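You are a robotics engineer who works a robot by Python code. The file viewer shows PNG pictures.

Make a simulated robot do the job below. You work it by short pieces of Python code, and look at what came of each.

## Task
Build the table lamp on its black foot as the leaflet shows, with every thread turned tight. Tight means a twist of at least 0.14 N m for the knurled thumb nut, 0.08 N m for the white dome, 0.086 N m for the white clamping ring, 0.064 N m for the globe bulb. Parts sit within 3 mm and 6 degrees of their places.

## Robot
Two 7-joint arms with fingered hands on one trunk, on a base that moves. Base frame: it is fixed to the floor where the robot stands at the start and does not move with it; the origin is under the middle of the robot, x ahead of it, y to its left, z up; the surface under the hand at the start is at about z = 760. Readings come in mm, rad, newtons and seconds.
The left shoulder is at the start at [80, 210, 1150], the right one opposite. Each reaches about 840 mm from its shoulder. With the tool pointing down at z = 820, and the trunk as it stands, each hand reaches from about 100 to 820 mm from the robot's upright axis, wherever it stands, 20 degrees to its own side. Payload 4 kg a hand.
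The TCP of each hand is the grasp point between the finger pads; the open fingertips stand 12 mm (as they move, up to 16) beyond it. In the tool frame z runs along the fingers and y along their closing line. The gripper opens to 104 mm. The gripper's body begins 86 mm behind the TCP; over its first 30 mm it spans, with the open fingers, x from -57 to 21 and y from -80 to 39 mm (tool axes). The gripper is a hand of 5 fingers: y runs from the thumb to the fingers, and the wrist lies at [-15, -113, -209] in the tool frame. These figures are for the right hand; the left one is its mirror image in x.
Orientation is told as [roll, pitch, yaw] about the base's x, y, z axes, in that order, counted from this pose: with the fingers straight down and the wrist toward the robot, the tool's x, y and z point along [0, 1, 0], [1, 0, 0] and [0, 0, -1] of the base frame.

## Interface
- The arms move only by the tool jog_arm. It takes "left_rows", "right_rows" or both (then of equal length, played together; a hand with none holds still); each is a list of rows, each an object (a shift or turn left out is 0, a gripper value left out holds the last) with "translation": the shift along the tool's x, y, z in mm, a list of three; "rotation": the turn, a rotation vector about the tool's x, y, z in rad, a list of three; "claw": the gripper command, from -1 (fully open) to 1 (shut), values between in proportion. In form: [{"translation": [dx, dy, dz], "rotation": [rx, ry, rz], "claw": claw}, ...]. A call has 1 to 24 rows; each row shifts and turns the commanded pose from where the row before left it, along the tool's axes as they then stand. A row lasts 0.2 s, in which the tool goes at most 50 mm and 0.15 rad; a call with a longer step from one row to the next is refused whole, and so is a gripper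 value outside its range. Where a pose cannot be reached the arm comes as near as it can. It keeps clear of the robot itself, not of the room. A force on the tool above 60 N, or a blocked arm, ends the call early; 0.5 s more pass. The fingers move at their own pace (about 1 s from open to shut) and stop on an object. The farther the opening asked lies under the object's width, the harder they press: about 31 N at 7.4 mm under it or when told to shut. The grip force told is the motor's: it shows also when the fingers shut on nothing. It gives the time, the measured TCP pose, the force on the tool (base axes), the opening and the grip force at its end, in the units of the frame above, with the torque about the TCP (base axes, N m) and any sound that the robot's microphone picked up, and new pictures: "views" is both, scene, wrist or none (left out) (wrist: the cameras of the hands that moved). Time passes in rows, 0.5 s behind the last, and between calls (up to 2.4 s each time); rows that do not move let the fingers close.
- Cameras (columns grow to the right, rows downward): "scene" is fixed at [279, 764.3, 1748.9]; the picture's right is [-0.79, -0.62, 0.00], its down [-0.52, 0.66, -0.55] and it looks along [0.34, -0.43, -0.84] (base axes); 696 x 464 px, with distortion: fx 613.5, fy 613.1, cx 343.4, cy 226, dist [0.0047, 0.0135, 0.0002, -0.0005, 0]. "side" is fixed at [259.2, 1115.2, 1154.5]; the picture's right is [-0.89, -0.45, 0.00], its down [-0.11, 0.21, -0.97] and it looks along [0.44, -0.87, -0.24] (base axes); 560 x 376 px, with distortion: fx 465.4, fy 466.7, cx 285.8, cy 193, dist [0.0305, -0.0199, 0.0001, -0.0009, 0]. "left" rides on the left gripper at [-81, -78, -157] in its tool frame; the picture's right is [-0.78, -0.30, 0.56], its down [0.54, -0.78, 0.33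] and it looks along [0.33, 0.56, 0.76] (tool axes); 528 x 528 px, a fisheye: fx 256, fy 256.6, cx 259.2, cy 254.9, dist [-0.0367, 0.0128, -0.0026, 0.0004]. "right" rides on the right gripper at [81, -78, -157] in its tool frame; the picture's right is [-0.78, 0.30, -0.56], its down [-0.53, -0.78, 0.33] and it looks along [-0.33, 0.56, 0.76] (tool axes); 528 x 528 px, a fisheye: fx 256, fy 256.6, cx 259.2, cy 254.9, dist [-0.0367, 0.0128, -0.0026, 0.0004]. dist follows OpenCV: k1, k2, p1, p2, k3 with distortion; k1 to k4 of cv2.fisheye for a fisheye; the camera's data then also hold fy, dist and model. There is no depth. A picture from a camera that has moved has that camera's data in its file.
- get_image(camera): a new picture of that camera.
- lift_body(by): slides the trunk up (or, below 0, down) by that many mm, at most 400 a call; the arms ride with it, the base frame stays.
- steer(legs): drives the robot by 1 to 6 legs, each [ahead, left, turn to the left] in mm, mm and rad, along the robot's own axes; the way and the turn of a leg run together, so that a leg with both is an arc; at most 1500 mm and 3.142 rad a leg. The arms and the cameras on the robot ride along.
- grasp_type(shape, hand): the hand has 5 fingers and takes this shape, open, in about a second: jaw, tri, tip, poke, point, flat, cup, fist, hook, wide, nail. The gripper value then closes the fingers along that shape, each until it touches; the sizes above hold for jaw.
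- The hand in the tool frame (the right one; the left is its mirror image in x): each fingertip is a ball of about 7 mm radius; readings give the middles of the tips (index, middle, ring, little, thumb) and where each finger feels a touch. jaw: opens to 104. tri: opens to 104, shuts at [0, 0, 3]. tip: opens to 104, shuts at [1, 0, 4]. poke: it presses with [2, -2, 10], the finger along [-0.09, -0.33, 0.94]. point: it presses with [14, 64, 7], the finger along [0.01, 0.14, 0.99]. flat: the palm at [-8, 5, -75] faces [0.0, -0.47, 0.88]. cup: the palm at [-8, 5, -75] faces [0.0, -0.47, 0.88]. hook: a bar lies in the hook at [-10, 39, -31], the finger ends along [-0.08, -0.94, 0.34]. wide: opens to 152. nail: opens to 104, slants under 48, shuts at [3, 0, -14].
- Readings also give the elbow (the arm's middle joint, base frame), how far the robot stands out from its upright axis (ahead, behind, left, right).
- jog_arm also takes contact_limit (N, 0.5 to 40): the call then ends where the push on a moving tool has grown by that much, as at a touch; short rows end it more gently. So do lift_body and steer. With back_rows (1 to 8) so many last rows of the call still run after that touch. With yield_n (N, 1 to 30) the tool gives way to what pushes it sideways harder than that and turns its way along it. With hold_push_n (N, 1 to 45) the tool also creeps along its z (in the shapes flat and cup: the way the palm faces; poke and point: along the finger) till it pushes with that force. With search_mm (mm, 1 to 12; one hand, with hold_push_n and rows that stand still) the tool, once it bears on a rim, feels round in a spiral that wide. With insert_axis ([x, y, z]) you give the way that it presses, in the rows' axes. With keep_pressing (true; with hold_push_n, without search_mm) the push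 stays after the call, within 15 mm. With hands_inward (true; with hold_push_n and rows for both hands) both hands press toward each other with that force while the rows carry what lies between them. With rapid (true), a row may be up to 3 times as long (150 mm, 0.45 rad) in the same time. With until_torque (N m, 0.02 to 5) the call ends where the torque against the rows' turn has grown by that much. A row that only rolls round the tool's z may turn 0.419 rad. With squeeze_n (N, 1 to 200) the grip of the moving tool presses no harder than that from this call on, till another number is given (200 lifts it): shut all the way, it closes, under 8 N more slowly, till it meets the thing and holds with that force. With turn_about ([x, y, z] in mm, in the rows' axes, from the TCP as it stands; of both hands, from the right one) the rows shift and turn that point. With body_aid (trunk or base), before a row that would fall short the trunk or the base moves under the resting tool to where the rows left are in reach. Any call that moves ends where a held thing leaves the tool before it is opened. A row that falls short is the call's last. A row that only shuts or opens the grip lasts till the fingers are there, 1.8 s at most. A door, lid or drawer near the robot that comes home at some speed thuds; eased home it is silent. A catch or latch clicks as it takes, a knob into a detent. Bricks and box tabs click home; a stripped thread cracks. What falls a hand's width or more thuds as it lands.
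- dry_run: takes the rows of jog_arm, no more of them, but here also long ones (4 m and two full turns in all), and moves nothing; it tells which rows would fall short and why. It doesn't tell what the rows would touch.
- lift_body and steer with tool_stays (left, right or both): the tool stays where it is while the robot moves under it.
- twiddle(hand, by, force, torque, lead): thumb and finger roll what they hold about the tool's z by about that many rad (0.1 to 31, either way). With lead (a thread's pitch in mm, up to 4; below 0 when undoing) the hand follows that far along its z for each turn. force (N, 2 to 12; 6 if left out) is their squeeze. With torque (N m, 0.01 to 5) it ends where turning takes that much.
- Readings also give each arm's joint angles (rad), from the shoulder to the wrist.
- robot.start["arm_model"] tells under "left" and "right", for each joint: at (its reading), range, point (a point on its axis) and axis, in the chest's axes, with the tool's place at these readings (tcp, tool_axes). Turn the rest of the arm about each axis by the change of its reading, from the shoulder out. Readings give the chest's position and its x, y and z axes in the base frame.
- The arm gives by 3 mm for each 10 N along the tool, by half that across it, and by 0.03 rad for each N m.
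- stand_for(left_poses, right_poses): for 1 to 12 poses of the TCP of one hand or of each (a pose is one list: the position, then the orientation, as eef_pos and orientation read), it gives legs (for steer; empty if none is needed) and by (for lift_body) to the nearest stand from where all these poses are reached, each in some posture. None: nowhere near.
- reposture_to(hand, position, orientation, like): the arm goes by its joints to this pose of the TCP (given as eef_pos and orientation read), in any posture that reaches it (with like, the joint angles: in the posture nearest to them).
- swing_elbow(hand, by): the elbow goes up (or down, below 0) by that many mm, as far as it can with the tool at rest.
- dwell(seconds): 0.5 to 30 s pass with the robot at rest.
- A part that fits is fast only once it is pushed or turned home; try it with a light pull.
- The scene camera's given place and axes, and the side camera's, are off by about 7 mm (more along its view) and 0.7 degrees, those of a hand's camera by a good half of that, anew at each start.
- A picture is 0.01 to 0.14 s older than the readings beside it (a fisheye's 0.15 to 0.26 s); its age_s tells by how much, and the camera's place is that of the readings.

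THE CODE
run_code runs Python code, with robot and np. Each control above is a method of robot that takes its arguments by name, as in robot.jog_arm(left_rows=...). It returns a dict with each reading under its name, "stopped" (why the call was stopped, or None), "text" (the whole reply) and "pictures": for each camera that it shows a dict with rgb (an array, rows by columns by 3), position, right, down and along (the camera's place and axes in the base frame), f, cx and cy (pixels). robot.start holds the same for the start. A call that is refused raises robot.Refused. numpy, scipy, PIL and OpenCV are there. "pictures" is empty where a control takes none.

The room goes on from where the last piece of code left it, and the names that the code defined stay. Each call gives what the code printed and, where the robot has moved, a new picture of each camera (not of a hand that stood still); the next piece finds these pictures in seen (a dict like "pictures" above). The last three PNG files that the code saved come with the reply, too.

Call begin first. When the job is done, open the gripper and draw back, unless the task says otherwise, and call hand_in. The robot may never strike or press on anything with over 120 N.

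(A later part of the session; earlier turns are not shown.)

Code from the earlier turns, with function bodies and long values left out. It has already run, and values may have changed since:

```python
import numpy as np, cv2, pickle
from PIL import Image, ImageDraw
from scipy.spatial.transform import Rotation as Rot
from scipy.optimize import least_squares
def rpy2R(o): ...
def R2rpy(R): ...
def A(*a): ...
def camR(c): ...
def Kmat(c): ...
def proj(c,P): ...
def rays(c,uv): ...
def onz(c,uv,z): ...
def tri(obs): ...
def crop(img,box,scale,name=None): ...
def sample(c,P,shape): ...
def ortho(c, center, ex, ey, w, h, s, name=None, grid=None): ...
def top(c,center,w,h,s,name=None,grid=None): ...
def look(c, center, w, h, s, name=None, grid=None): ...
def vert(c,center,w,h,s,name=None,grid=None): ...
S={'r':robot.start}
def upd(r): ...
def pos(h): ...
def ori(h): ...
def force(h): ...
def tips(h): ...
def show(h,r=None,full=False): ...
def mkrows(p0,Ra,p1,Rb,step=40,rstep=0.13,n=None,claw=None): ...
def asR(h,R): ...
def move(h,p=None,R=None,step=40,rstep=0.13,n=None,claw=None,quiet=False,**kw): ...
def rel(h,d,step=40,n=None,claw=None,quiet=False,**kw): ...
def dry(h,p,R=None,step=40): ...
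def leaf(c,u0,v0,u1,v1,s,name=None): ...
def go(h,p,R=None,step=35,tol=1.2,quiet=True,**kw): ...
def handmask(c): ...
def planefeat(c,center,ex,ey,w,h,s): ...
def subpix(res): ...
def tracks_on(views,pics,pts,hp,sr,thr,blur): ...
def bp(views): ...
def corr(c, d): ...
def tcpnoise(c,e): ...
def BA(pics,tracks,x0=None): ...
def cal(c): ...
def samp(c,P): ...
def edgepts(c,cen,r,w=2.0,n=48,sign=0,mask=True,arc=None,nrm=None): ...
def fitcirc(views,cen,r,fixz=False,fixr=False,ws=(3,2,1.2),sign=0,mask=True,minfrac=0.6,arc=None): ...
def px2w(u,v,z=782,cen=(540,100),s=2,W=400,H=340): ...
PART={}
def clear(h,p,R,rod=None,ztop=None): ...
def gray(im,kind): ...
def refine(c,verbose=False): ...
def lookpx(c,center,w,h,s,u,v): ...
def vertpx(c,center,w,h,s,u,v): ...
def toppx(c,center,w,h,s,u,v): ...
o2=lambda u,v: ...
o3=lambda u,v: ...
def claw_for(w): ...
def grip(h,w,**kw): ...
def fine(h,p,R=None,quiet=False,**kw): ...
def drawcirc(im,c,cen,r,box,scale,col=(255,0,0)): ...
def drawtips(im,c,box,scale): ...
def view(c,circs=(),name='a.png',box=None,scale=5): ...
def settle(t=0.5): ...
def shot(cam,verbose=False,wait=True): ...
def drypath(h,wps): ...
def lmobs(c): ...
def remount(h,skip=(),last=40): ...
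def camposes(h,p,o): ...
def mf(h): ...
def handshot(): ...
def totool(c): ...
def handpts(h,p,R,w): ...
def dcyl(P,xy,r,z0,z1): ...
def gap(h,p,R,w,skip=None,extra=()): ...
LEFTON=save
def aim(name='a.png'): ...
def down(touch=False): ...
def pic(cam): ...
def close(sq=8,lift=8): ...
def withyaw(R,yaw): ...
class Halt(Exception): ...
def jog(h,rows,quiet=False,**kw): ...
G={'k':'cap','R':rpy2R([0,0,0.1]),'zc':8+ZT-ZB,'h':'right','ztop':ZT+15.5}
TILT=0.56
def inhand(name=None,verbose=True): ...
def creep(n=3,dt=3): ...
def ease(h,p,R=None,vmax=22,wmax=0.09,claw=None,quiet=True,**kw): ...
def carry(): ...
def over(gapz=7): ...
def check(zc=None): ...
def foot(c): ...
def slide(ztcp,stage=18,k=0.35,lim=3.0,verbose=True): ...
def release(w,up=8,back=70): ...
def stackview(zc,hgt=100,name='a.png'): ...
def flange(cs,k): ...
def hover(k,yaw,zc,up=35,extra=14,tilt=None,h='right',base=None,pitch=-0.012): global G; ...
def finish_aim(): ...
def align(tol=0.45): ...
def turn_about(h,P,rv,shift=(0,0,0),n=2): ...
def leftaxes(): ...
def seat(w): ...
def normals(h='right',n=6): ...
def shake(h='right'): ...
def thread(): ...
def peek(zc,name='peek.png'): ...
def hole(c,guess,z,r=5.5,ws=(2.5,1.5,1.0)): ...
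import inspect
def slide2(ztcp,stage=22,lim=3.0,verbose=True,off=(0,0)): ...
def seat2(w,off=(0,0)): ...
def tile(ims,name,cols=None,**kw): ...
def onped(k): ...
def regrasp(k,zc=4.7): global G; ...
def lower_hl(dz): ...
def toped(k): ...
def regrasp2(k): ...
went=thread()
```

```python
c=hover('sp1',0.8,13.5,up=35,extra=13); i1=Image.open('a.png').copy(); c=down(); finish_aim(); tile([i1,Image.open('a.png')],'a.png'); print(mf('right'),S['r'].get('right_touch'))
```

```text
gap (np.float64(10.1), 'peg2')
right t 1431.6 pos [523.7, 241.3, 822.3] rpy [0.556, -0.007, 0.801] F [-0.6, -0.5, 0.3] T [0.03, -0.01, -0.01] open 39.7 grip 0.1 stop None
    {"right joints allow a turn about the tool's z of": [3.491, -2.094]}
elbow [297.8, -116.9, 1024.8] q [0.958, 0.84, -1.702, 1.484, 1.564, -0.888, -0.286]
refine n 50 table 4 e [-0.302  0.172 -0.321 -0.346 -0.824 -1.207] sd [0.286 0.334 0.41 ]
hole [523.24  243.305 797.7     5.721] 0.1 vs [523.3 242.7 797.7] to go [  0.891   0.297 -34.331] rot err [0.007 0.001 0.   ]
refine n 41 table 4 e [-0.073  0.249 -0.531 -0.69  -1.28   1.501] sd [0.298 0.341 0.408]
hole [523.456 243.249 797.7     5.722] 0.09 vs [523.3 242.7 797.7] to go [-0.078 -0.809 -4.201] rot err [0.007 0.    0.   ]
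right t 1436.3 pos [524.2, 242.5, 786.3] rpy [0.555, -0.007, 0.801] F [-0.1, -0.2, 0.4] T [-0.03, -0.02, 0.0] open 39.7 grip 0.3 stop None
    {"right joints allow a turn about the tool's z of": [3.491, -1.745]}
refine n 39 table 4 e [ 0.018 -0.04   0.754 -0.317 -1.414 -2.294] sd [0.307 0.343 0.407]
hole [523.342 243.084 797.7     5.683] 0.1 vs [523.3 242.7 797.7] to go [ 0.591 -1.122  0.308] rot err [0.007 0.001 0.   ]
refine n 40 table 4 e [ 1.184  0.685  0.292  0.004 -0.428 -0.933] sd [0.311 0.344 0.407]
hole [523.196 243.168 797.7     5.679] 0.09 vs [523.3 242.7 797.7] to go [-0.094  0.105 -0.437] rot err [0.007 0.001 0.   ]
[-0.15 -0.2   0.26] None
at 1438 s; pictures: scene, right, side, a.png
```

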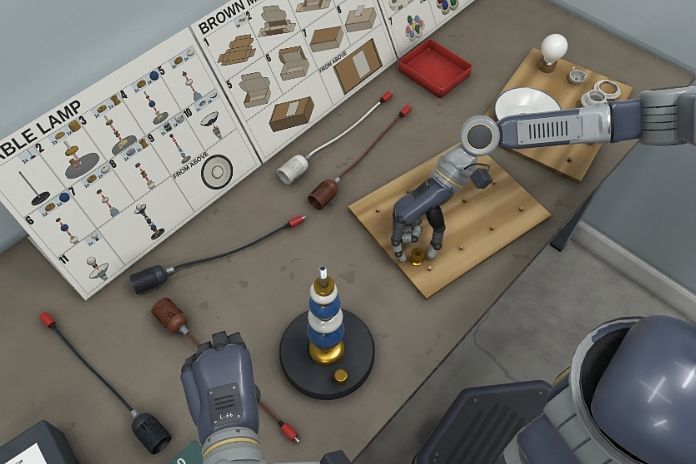

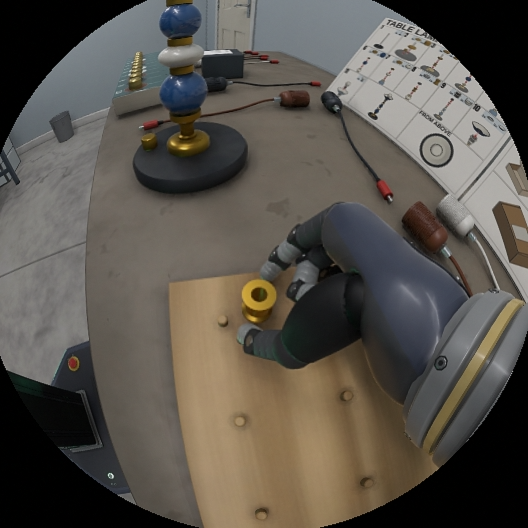

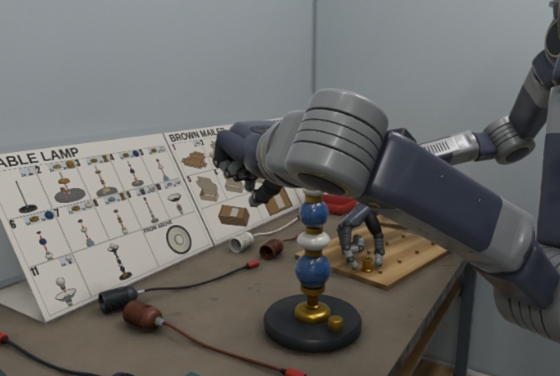

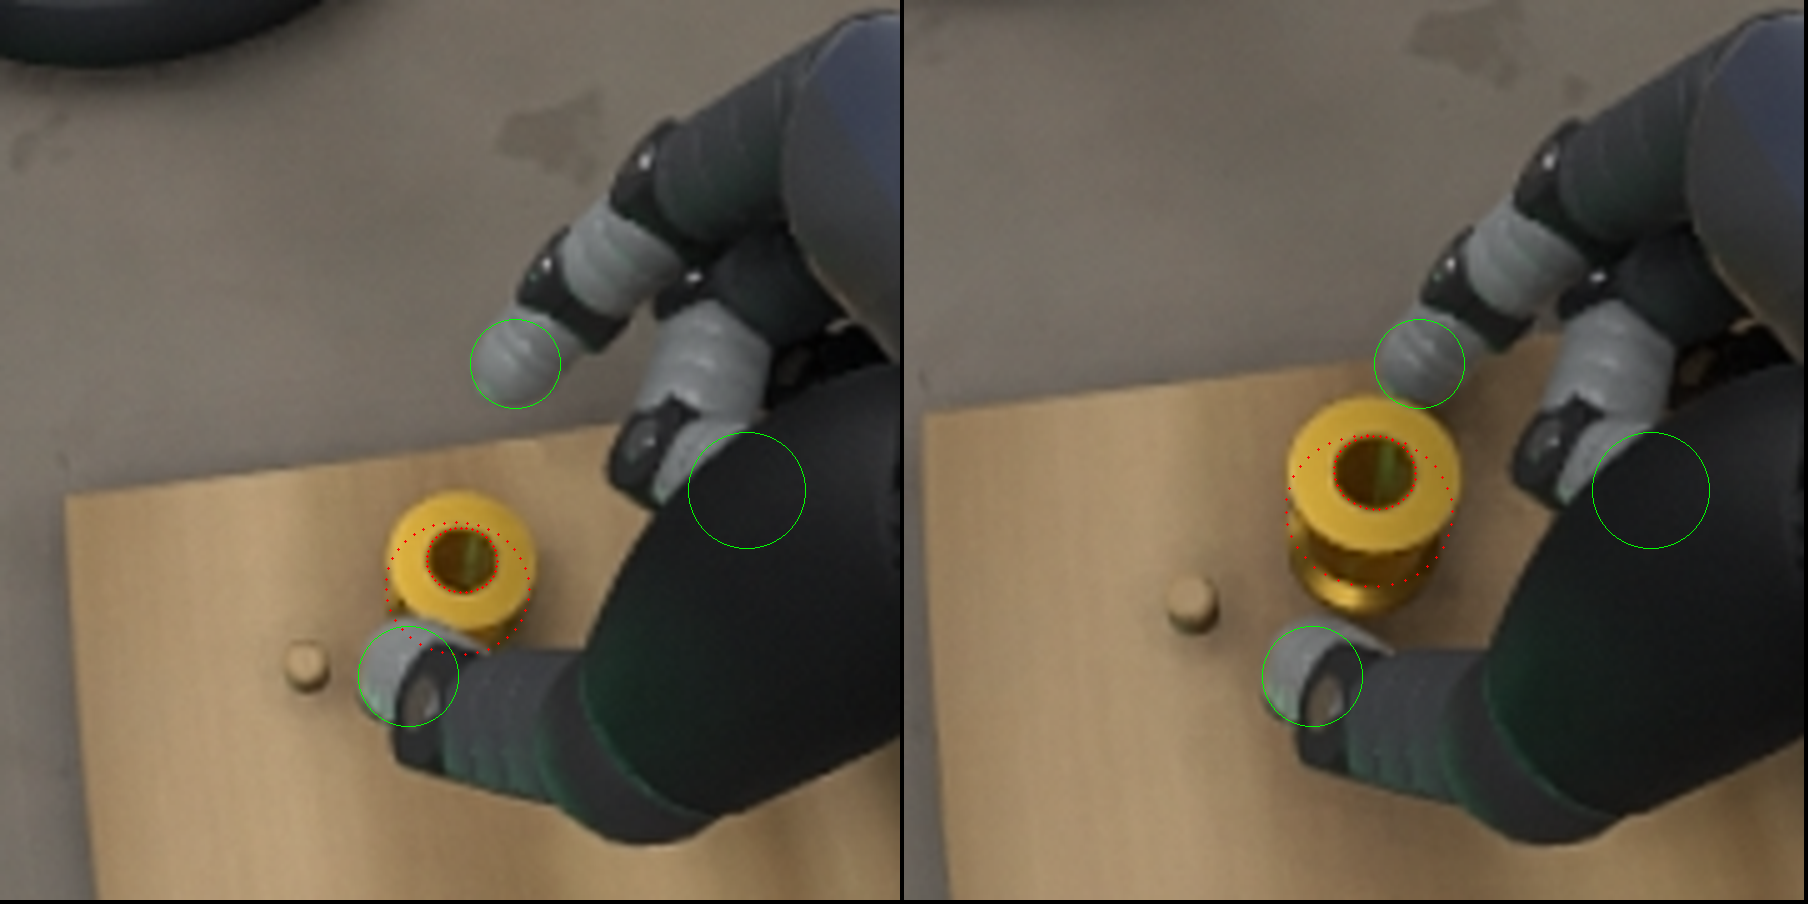

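```python
close(sq=9,lift=5); normals(n=3); shake(); ims=creep(2,1.5)
```

```text
right t 1440.5 pos [524.4, 241.4, 787.6] rpy [0.555, -0.007, 0.801] F [0.0, 0.5, -0.8] T [0.02, 0.0, -0.01] open 15.0 grip 9.4 stop None
    {'left_mean force': [-0.02, 0.11, -0.01], 'right_mean force': [0.03, -0.1, 0.21], 'right_touch': [[0.4, 7.8, 2.4], None, None, None, [0.4, -10.1, 3.1]], "right joints allow a turn about the tool's z of": [3.491, -1.745]}
closed: hole local [ 6.473 -0.68  -7.124] [522.73  242.696 797.7     5.707] [0.22 0.02 0.2 ] 9.3
lifted [524.8 241.5 792.4] [ 0.34 -0.22 -0.26] 15.0 9.5 [[0.0, 8.0, 2.8], None, None, None, [1.1, -9.7, 3.5]]
t 1443.7 in hand [ 6.499 -0.649 -7.108] r 5.69 e 0.1 world [523.108 241.74  802.625] tp [524.881 241.018 793.164] open 15.0 9.4
touch [[0.3, 7.8, 2.6], [1.0, -9.7, 3.2]] tips [[1.3, 13.4, 4.3], [-0.7, -16.0, 3.4]] contact minus centre, height [0.91 1.1 ]
    [-0.03, -0.08, 0.04] [[1.2, 8.5, 3.6], None, None, None, [1.4, -10.3, 2.6]]
t 1449.1 in hand [ 6.823  0.602 -6.896] r 5.59 e 0.1 world [523.431 243.205 801.754] tp [524.616 241.314 792.295] open 13.8 8.8
    [-0.24, -0.02, -0.25] [[-0.2, 8.1, 4.0], None, None, None, [1.7, -10.1, 3.0]]
t 1451.1 in hand [ 6.619 -0.276 -7.03 ] r 5.64 e 0.08 world [523.011 242.33  801.807] tp [524.633 241.238 792.348] open 12.9 9.0
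at 1451 s; pictures: scene, right, side, a.png
```

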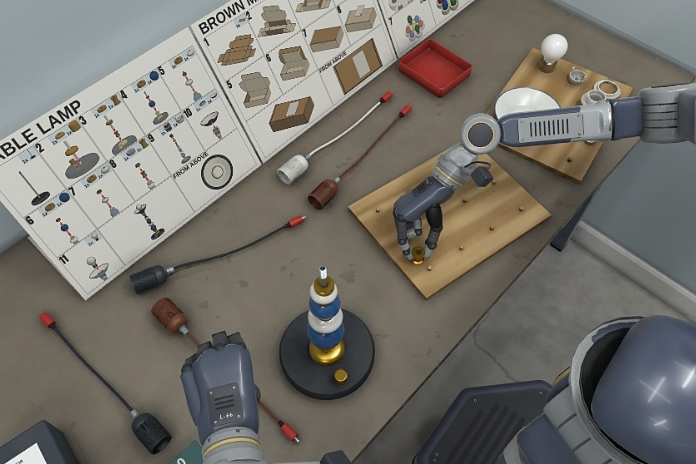

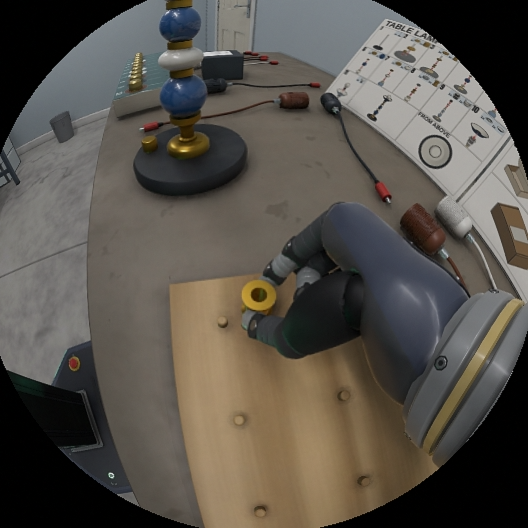

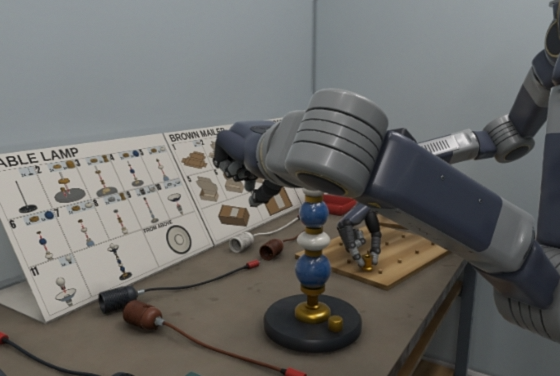

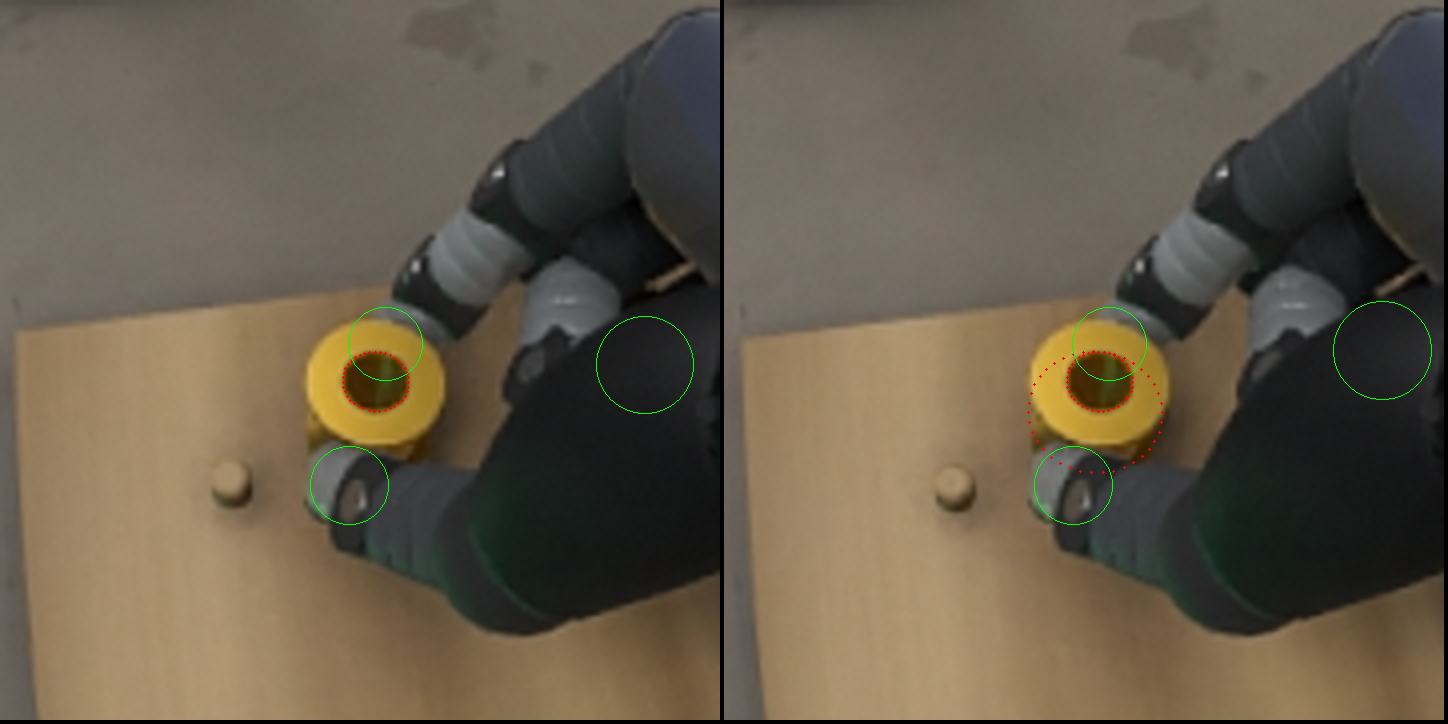

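```python
LEFTON.discard('sp1'); carry(); d=over(6); align()
```

```text
t 1456.2 in hand [ 6.49  -0.394 -7.108] r 5.57 e 0.11 world [589.197 351.403 899.158] tp [590.399 350.131 889.685] open 12.7 9.0
t 1461.0 in hand [ 6.496 -0.39  -7.105] r 5.55 e 0.1 world [ 568.782  392.77  1118.379] tp [ 570.015  391.394 1108.923] open 12.7 8.7
[454.3, -42.0, 1162.6]
right t 1465.1 pos [540.1, 475.7, 1079.5] rpy [0.565, -0.006, 0.456] F [-0.7, -0.9, -0.3] T [0.0, 0.0, 0.01] open 12.8 grip 8.9 stop None
    {'right_touch': [[0.3, 8.0, 3.7], None, None, None, [0.6, -9.8, 2.5]], "right joints allow a turn about the tool's z of": [2.269, -2.443]}
[474.3, 25.7, 1162.6]
t 1465.6 in hand [ 6.525 -1.124 -7.094] r 5.63 e 0.1 world [ 538.637  477.114 1089.275] tp [ 540.459  476.097 1079.798] open 14.1 9.3
rod - bore [  0.963   1.886 -32.775]
grid centre z 1065
foot [539.668 479.726 778.5    79.649] d [0.922 2.099]
t 1466.7 in hand [ 6.514 -1.137 -7.102] r 5.63 e 0.1 world [ 539.82   479.156 1088.245] tp [ 541.65   478.153 1078.769] open 14.1 9.1
rod - bore [ -0.22   -0.156 -31.745]
grid centre z 1060
foot [539.812 479.276 778.5    79.312] d [-0.189 -0.169]
at 1467 s; pictures: scene, right, side, b.png, a.png
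```

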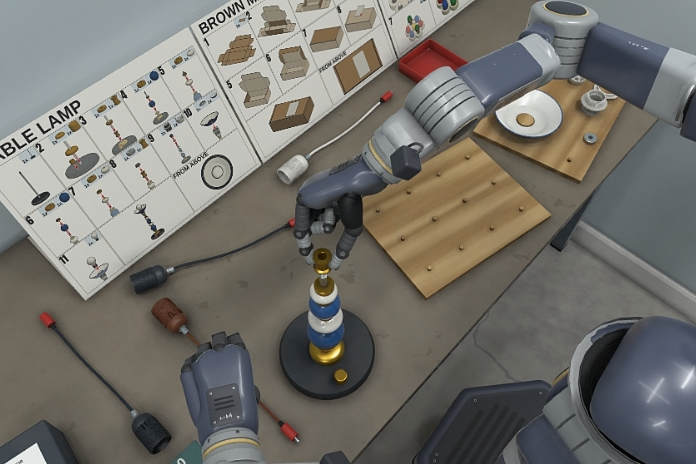

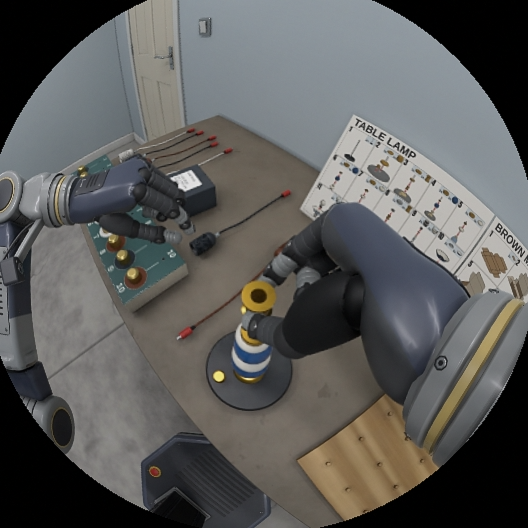

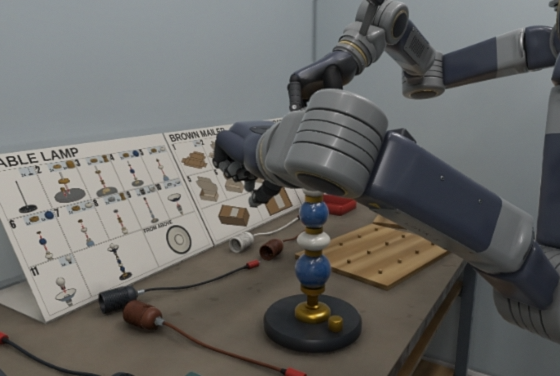

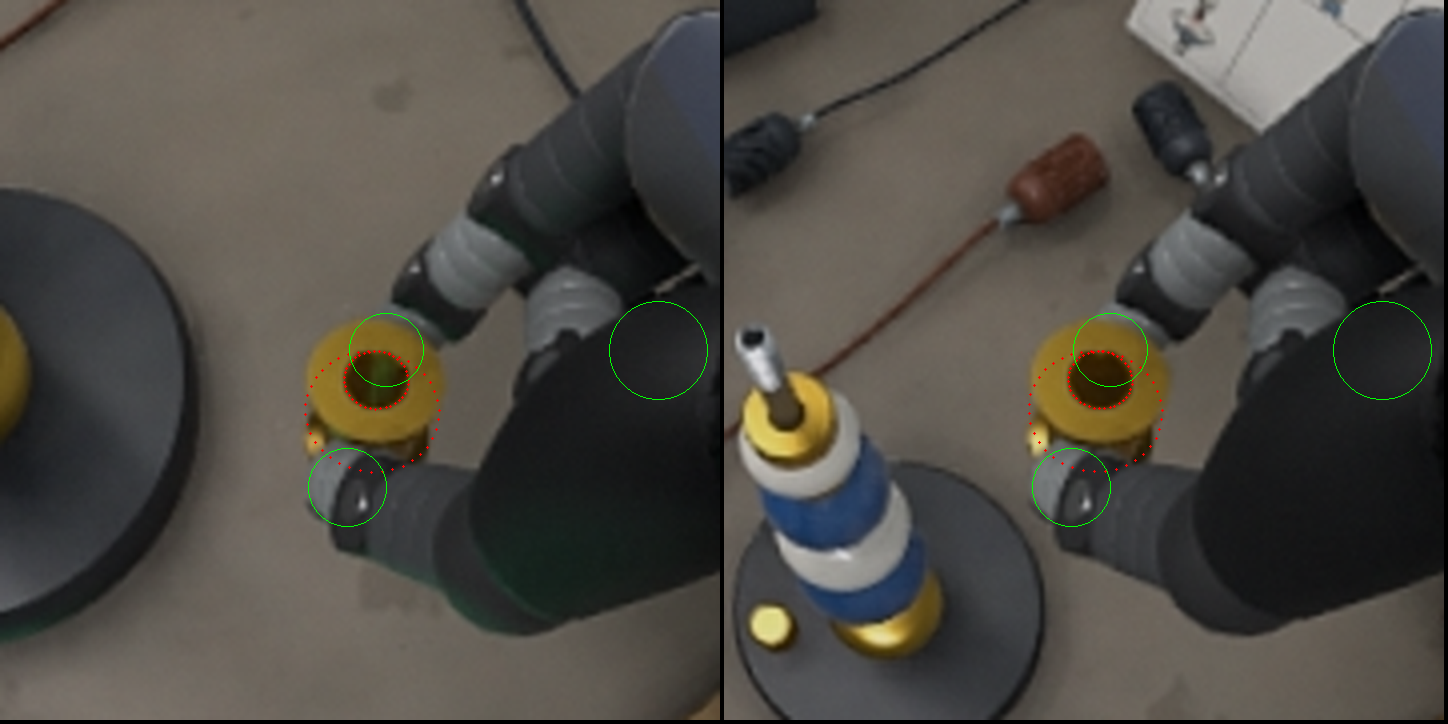

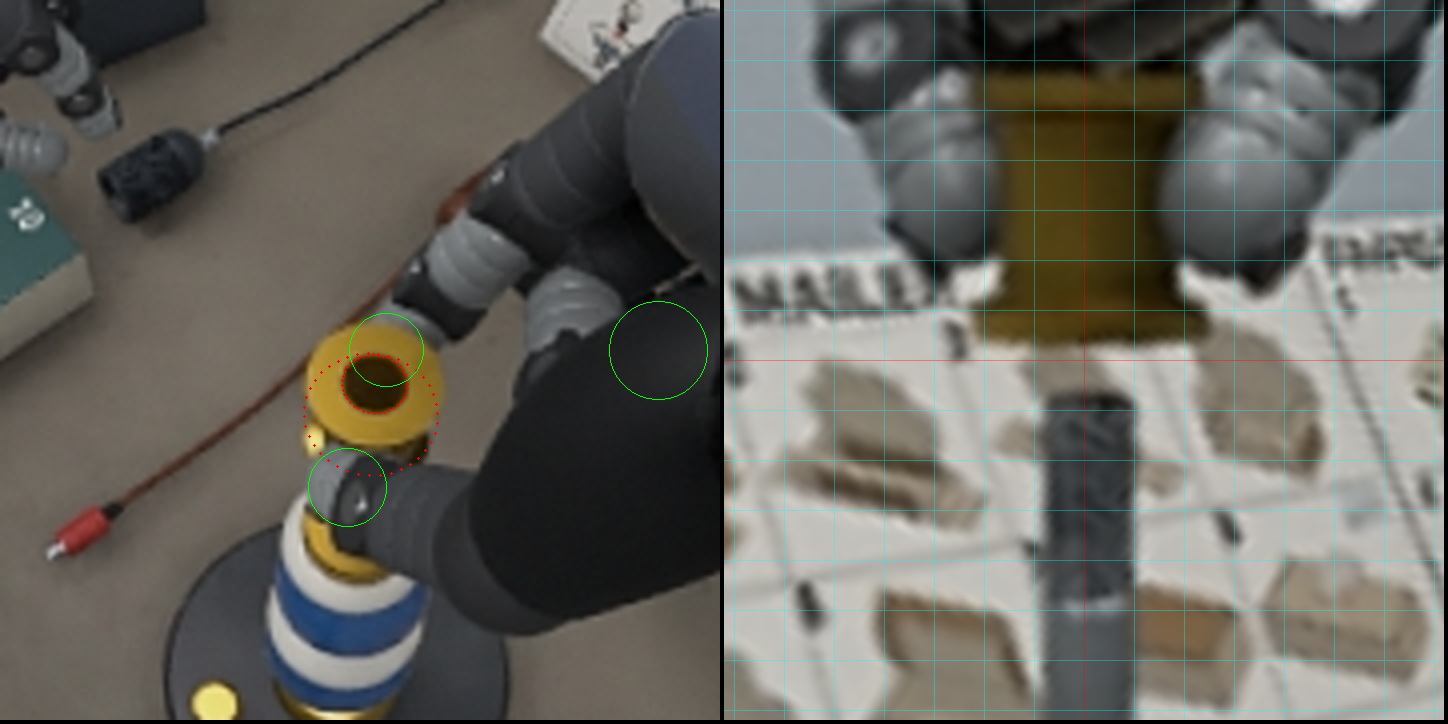

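```python
went=thread()
G['cl']=G['loc']+G['c']['tR'].T@A(0,0,-13); print(G['cl'])
if went>10: ok=seat2(44)
else: peek(1060)
```

```text
in by 14.2 [ 0.1  -0.29  0.1 ]
[-0.436 -1.223  3.884]
[ 541.426  477.754 1058.093] err [0.01 0.24] -> 1034.9 [ 0.15  0.19 -0.08]   15.2 9.1
[ 541.927  477.488 1034.957] err [-0.494  0.507] -> 1031.8 [ 0.19 -0.14 -0.42]   15.6 8.6
right t 1480.8 pos [543.0, 479.6, 1028.1] rpy [0.565, -0.006, 0.456] F [-1.2, 0.0, 0.8] T [-0.02, 0.0, -0.02] open 16.3 grip 9.3 stop stopped in row 8 (right hand): the force on the tool changed by as much as was asked; the commanded pose now lies on the row's line, as far along as the tool got
    {'right_touch': [[0.8, 7.4, 3.1], None, None, None, [1.0, -11.2, 2.2]], "right joints allow a turn about the tool's z of": [2.443, -2.443], 'stopped in row 8 (right hand)': "the force on the tool changed by as much as was asked; the commanded pose now lies on the row's line, as far along as the tool got"}
seat 1028.2237092459607 [ 542.114  478.686 1028.056] [-0.76 -0.78  0.38]
right t 1483.6 pos [541.7, 478.4, 1027.7] rpy [0.565, -0.006, 0.456] F [0.8, -0.2, 0.2] T [0.01, -0.02, 0.0] open 43.9 grip 0.1 stop None
    {'left_mean force': [0.05, -0.2, -0.05], 'right_mean force': [-0.14, -0.25, 0.17], "right joints allow a turn about the tool's z of": [2.443, -2.443]}
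at 1488 s; pictures: scene, right, side, a.png
```

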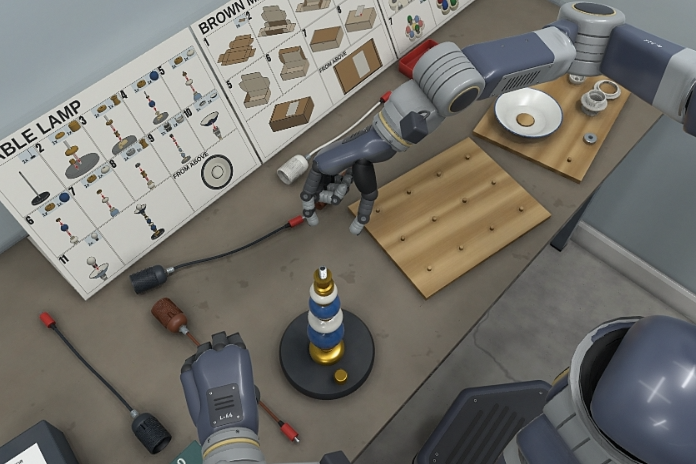

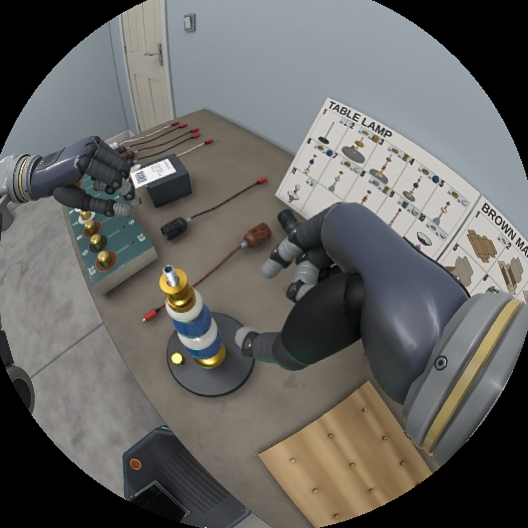

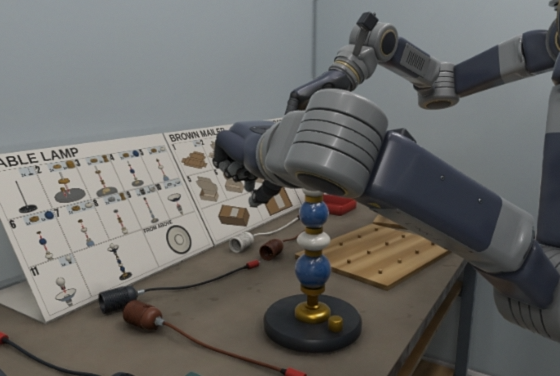

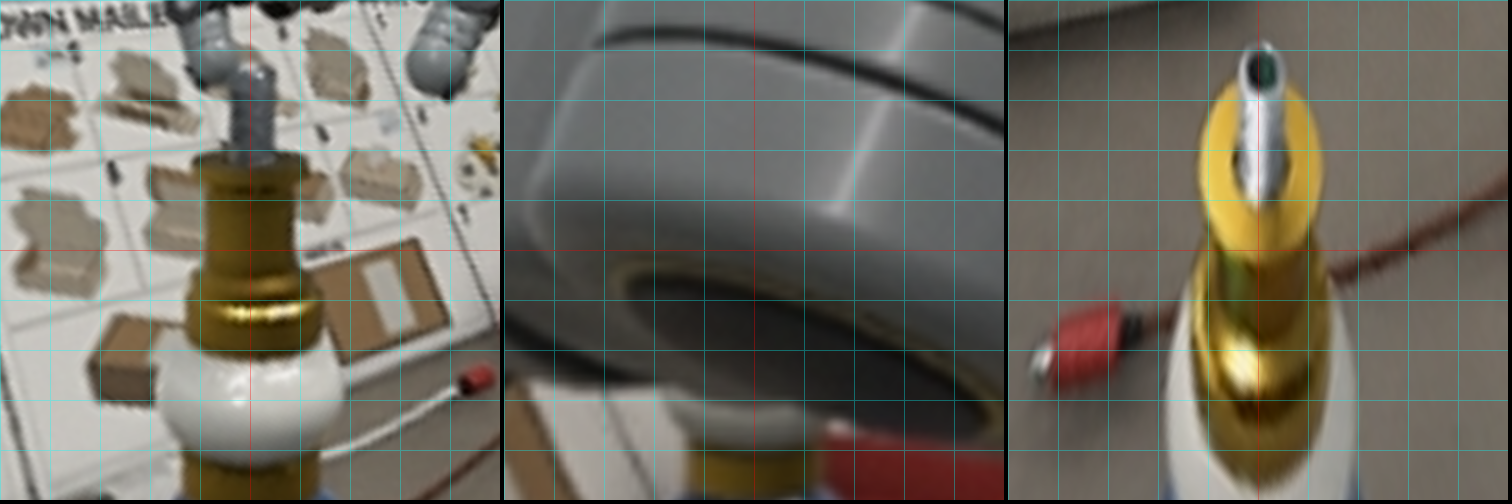

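```python
STACK=1037.7
r=upd(robot.dwell(seconds=1)); print(r['text'])
for yaw in (0.3,0.6,0.9,1.2):
    print(yaw,robot.stand_for(right_poses=[[539.6,479,1075,0,0,yaw],[539.6,479,1040,0,0,yaw],[539.6,479,1200,0,0,yaw]])['text'])
for yaw in (-0.4,0,0.4):
    print(yaw,robot.stand_for(right_poses=[[404,-235,783,0,0,yaw],[510,-360,783,0,0,yaw],[581,-357,832,0,0,yaw],[441,-370,783,0,0,yaw]])['text'])
print(robot.start['arm_model']['right'])
```

```text
time: 1489.4
left_eef_pos: [561.3, 624.4, 1016.3]
left_orientation: [0.003, -0.698, -0.653]
left_ft_force: [-0.5, 0.1, -0.7]
left_mean force: [0.04, -0.02, 0.13]
left_ft_torque: [0.01, 0.0, 0.0]
left_opening: 7.7
left_gripper_force: 0.0
left_shape: tip
left_fingertips: [[-1.4, 11.1, 3.9], [7.8, -3.6, -47.2], [25.0, -8.1, -54.9], [36.3, -7.3, -62.3], [0.6, -12.2, 2.8]]
left_joint angles: [1.173, 0.394, -0.325, 1.717, 1.459, -1.583, -1.047]
left_elbow: [213.0, 589.5, 940.3]
right_eef_pos: [574.2, 413.5, 1050.5]
right_orientation: [0.565, -0.006, 0.456]
right_ft_force: [-0.8, 0.2, 0.7]
right_mean force: [-0.05, -0.06, 0.08]
right_ft_torque: [-0.01, 0.01, -0.01]
right_opening: 43.9
right_gripper_force: 0.0
right_shape: tip
right_fingertips: [[0.2, 28.9, 4.3], [-9.4, -4.0, -47.5], [-24.7, -7.3, -55.2], [-37.4, -8.2, -62.1], [-0.1, -30.0, 2.9]]
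right_joint angles: [0.323, 1.292, -1.314, 1.646, 1.14, -1.016, 1.014]
right_elbow: [452.6, -30.3, 1136.4]
trunk travel left (down, up): [-598.0, 242.0]
robot x, y, heading: [108.4, 287.5, 0.006]
stands out: [538.0, 270.0, 542.0, 386.0]
chest position: [107.4, 288.0, 1223.7]
chest axes: [[1.0, 0.0055, -0.0024], [-0.0055, 1.0, -0.0008], [0.0024, 0.0008, 1.0]]
0.3 legs: []
by: 0.0
0.6 legs: []
by: 0.0
0.9 legs: []
by: 0.0
1.2 legs: []
by: 0.0
-0.4 legs: [[0.0, -75.0, 0.0]]
by: 0.0
0 legs: [[0.0, -75.0, 0.0]]
by: -100.0
0.4 legs: [[0.0, -150.0, 0.0]]
by: 0.0
{'at': [-0.98454, 1.16413, 0.45012, 1.7483, -0.90914, -2.01271, -0.08814], 'range': [[-1.8675, 1.8675], [-1.15192, 2.16421], [-2.56563, 2.56563], [0.03491, 2.56563], [-2.86234, 2.86234], [-2.00713, 2.00713], [-3.00197, 3.00197]], 'point': [[77.6, -212.0, 69.9], [77.7, -211.8, -0.1], [123.5, -142.9, -35.5], [219.3, 16.8, -134.6], [251.3, -6.3, -44.9], [345.0, -22.9, 135.6], [387.3, -22.8, 79.8]], 'axis': [[0.002, 0.0016, -1.0], [0.833, -0.5533, 0.0008], [0.509, 0.7657, -0.3933], [0.6556, -0.6409, -0.3993], [0.4591, -0.0815, 0.8846], [-0.0701, -0.996, -0.0554], [0.6041, 0.0018, -0.7969]], 'slides': [False, False, False, False, False, False, False], 'tcp': [459.1, -7.5, -73.3], 'tool_axes': [[0.0, 1.0, 0.0022], [1.0, 0.0, 0.0029], [0.0029, 0.0022, -1.0]]}
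at 1489 s; pictures: scene, side
```

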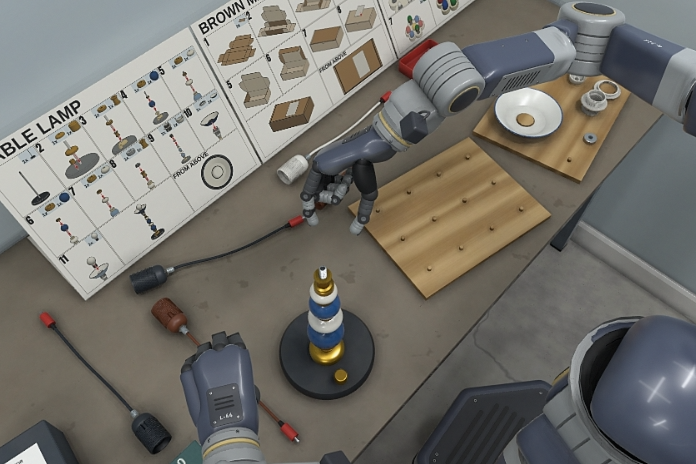

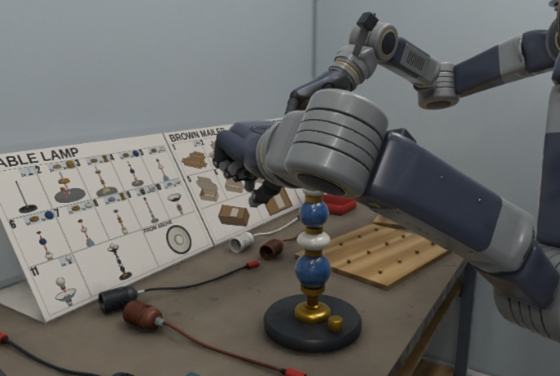

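```python
AM=robot.start['arm_model']
def fk(h,q,chest,pts=False):
    m=AM[h]; R=np.eye(3); t=np.zeros(3); P=[]
    for i in range(7):
        a=A(*m['axis'][i]); a=a/np.linalg.norm(a); p=A(*m['point'][i]); P.append(chest+R@p+t)
        Ri=Rot.from_rotvec(a*(q[i]-m['at'][i])).as_matrix(); t=R@(p-Ri@p)+t; R=R@Ri
    out=chest+R@A(*m['tcp'])+t, R@np.array(m['tool_axes']).T
    return out+(np.array(P),) if pts else out
def ik(h,p,R,chest,q0,w=0.02):
    rg=np.array(AM[h]['range']); mid=rg.mean(1); half=(rg[:,1]-rg[:,0])/2
    def f(q):
        a,b=fk(h,q,chest); return np.r_[(a-p),300*Rot.from_matrix(b@R.T).as_rotvec(),w*50*((q-mid)/half)**3,w*10*(q-q0)]
    s=least_squares(f,np.clip(q0,rg[:,0]+1e-3,rg[:,1]-1e-3),bounds=(rg[:,0],rg[:,1])); q=s.x
    return q,np.linalg.norm(s.fun[:6]),np.minimum(q-rg[:,0],rg[:,1]-q).min(),int(np.minimum(q-rg[:,0],rg[:,1]-q).argmin())+1
r=S['r']; ch=A(*r['chest position']); print(fk('right',r['right_joint angles'],ch)[0],pos('right'))
q0=A(*r['right_joint angles'])
for by in (287,200,150):
  for cz in (1220,1330,1440):
    c_=A(108,by,cz); o=[]
    for nm,p,yaw in [('rod',(539.6,479,1060),0.6),('rod',(539.6,479,1060),0.9),('hi',(539.6,479,1200),0.9),('nut',(404,-235,783),0),('dome',(510,-360,783),0),('ring',(441,-370,783),0),('bulb',(581,-357,832),0)]:
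        q,e,m,j=ik('right',A(*p),rpy2R([0,0,yaw]),c_,q0); o.append('%s%.1f %s'%(nm,yaw,('m%.2f j%d'%(m,j)) if e<1 else 'NO%.0f'%e))
    print(by,cz,' | '.join(o))
```

```text
[ 572.917  408.556 1053.885] [ 574.2  413.5 1050.5]
287 1220 rod0.6 m0.59 j6 | rod0.9 m0.69 j2 | hi0.9 m0.43 j2 | nut0.0 m0.03 j3 | dome0.0 m0.62 j1 | ring0.0 m0.58 j1 | bulb0.0 m0.60 j4
287 1330 rod0.6 m0.72 j6 | rod0.9 m0.86 j6 | hi0.9 m0.63 j2 | nut0.0 m0.06 j3 | dome0.0 NO1 | ring0.0 m0.25 j4 | bulb0.0 NO2
287 1440 rod0.6 m0.87 j6 | rod0.9 m1.02 j6 | hi0.9 m0.82 j6 | nut0.0 m0.17 j1 | dome0.0 NO61 | ring0.0 NO50 | bulb0.0 NO55
200 1220 rod0.6 m0.62 j6 | rod0.9 m0.69 j2 | hi0.9 m0.44 j2 | nut0.0 m0.03 j1 | dome0.0 m0.69 j6 | ring0.0 m0.00 j1 | bulb0.0 m0.68 j1
200 1330 rod0.6 m0.77 j6 | rod0.9 m0.90 j6 | hi0.9 m0.63 j2 | nut0.0 m0.01 j1 | dome0.0 m0.73 j1 | ring0.0 m0.71 j1 | bulb0.0 m0.73 j1
200 1440 rod0.6 m0.87 j4 | rod0.9 m0.88 j4 | hi0.9 m0.84 j2 | nut0.0 m0.07 j3 | dome0.0 NO13 | ring0.0 m0.00 j4 | bulb0.0 NO7
150 1220 rod0.6 m0.65 j2 | rod0.9 m0.68 j2 | hi0.9 m0.42 j2 | nut0.0 m0.01 j3 | dome0.0 m0.15 j1 | ring0.0 m0.06 j3 | bulb0.0 m0.72 j1
150 1330 rod0.6 m0.74 j4 | rod0.9 m0.78 j4 | hi0.9 m0.62 j2 | nut0.0 m0.00 j3 | dome0.0 m0.81 j1 | ring0.0 m0.01 j1 | bulb0.0 m0.78 j1
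150 1440 rod0.6 m0.55 j4 | rod0.9 m0.59 j4 | hi0.9 m0.80 j4 | nut0.0 m0.00 j3 | dome0.0 m0.29 j4 | ring0.0 m0.48 j4 | bulb0.0 m0.39 j4
at 1489 s; pictures: none, as the robot has not moved
```

```python
seeds=[A(1.2,1.0,-1.9,1.6,0.6,-0.75,0.7),A(0.5,1.0,-1.3,1.6,0.8,-1.0,0.8),A(-0.3,0.5,-0.5,1.6,0.3,-1.0,0.5),A(1.2,1.0,-1.7,1.5,1.5,-0.6,0.0)]
def best(p,rpy,c_):
    o=[ik('right',A(*p),rpy2R(rpy),c_,s) for s in seeds]; o=[x for x in o if x[1]<1]
    return max(o,key=lambda x:x[2]) if o else None
for by,cz in ((287,1260),(230,1280)):
    c_=A(108,by,cz); print(by,cz)
    for nm,p in [('nut',(404,-235,783)),('dome',(510,-360,783)),('sock',(445,-301,805)),('ring',(441,-370,783)),('bulb',(581,-357,832)),('shade',(539,-184,795))]:
        o=[]
        for yaw in (-1.6,-1.2,-0.8,-0.4,0,0.4,0.8):
            b=best(p,[0,0,yaw],c_); o.append('%.1f:%s'%(yaw,'%.2f j%d'%(b[2],b[3]) if b else 'NO'))
        print('  ',nm,' | '.join(o))
print(best((404,-235,783),[0,0,-0.4],A(108,287,1260)))
```

```text
287 1260
   nut -1.6:0.82 j6 | -1.2:0.91 j4 | -0.8:0.93 j4 | -0.4:0.82 j6 | 0.0:0.57 j6 | 0.4:0.38 j6 | 0.8:0.30 j6
   dome -1.6:0.87 j4 | -1.2:0.97 j4 | -0.8:0.95 j4 | -0.4:0.81 j4 | 0.0:0.54 j4 | 0.4:NO | 0.8:NO
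   sock -1.6:0.84 j6 | -1.2:0.97 j6 | -0.8:0.94 j6 | -0.4:0.80 j1 | 0.0:0.61 j6 | 0.4:0.49 j1 | 0.8:0.44 j1
   ring -1.6:1.00 j6 | -1.2:1.06 j1 | -0.8:0.96 j1 | -0.4:0.84 j1 | 0.0:0.66 j4 | 0.4:0.20 j4 | 0.8:NO
   bulb -1.6:0.71 j4 | -1.2:0.86 j4 | -0.8:0.88 j4 | -0.4:0.75 j4 | 0.0:0.46 j4 | 0.4:NO | 0.8:NO
   shade -1.6:0.69 j6 | -1.2:0.86 j6 | -0.8:0.99 j6 | -0.4:0.96 j6 | 0.0:0.82 j6 | 0.4:0.66 j6 | 0.8:0.58 j1
230 1280
   nut -1.6:0.81 j6 | -1.2:0.86 j4 | -0.8:0.86 j4 | -0.4:0.92 j4 | 0.0:0.67 j6 | 0.4:0.43 j6 | 0.8:0.27 j6
   dome -1.6:0.93 j6 | -1.2:1.10 j6 | -0.8:1.11 j1 | -0.4:1.00 j1 | 0.0:0.81 j4 | 0.4:0.49 j4 | 0.8:NO
   sock -1.6:0.80 j6 | -1.2:0.99 j6 | -0.8:1.02 j4 | -0.4:0.87 j6 | 0.0:0.65 j6 | 0.4:0.49 j6 | 0.8:0.41 j1
   ring -1.6:0.97 j6 | -1.2:1.11 j6 | -0.8:1.08 j6 | -0.4:0.89 j6 | 0.0:0.69 j6 | 0.4:0.55 j6 | 0.8:0.22 j4
   bulb -1.6:0.81 j6 | -1.2:0.97 j6 | -0.8:1.04 j6 | -0.4:0.97 j4 | 0.0:0.76 j4 | 0.4:0.41 j4 | 0.8:NO
   shade -1.6:0.63 j6 | -1.2:0.83 j6 | -0.8:1.03 j6 | -0.4:1.04 j4 | 0.0:0.90 j6 | 0.4:0.72 j1 | 0.8:0.61 j6
(array([ 0.96 ,  0.072,  0.262,  1.545,  0.475, -1.187, -0.911]), np.float64(0.0009782590164936046), np.float64(0.8202132727661939), 6)
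at 1489 s; pictures: none, as the robot has not moved
```

```python
ease('right',[570,330,1050],None)
r=upd(robot.lift_body(by=45,tool_stays='both')); show('left'); print(r['chest position'],r['stopped'])
ease('right',[520,60,980],rpy2R([0,0,0.1]),vmax=35,wmax=0.12); print(S['r']['right_joint angles'],S['r']['right_elbow'])
ease('right',[430,-250,880],rpy2R([0,0,-0.5]),vmax=35,wmax=0.12); print(S['r']['right_joint angles'],S['r']['right_elbow'])
c=shot('right',True); B2n=[c]
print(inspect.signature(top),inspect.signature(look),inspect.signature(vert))
```

```text
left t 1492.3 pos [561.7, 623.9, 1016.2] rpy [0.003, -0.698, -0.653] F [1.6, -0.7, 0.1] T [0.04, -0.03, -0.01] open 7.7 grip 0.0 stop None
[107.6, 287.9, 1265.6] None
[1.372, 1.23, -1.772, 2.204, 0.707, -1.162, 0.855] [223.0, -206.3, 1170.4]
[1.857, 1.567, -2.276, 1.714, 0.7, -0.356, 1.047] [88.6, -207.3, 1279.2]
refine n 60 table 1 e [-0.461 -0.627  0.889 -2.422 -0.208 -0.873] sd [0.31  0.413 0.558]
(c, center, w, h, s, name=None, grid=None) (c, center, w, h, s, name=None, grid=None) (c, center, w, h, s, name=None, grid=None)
at 1500 s; pictures: scene, right, side
```

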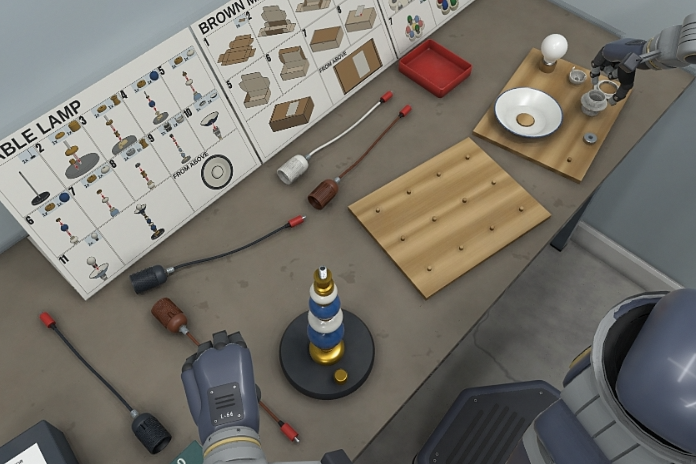

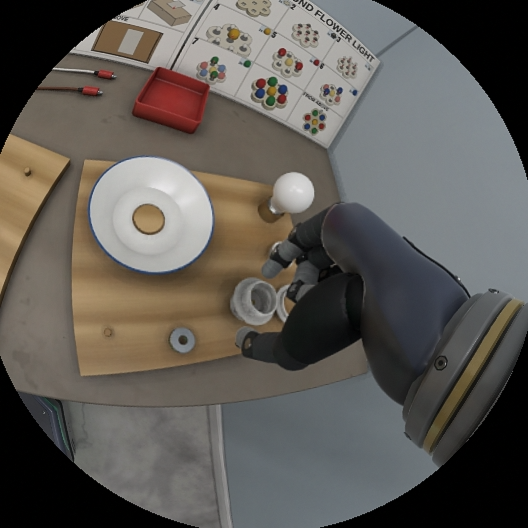

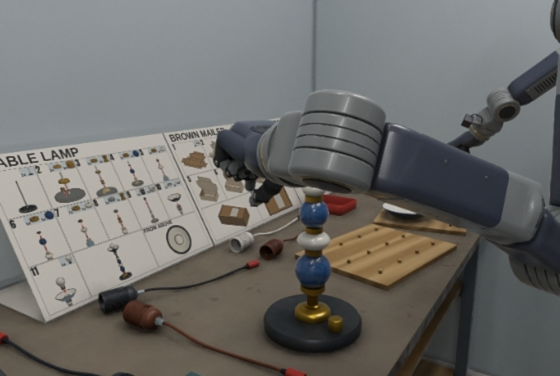

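```python
r=upd(robot.swing_elbow(hand='right',by=-230)); show('right'); print(r['right_joint angles'],r['right_elbow'])
c=shot('right',True); B2n.append(c)
tile([top(c,[404,-235,781.7],50,50,12,grid=5),look(c,[404,-235,777],50,50,12),look(c,[445.5,-301.4,795],80,80,8)],'a.png');
```

```text
right t 1500.5 pos [430.5, -248.9, 878.4] rpy [0.002, -0.003, -0.499] F [-0.2, -1.5, 0.3] T [-0.01, -0.01, -0.03] open 43.9 grip 0.0 stop None
    {'right hand out of reach, approached as far as the arm can': 'row 1'}
[1.859, 1.567, -2.274, 1.716, 0.698, -0.358, 1.045] [92.7, -205.5, 1278.0]
refine n 60 table 1 e [-0.232 -0.697  0.779 -2.342 -0.325 -0.25 ] sd [0.31  0.414 0.558]
at 1501 s; pictures: scene, side, a.png
```

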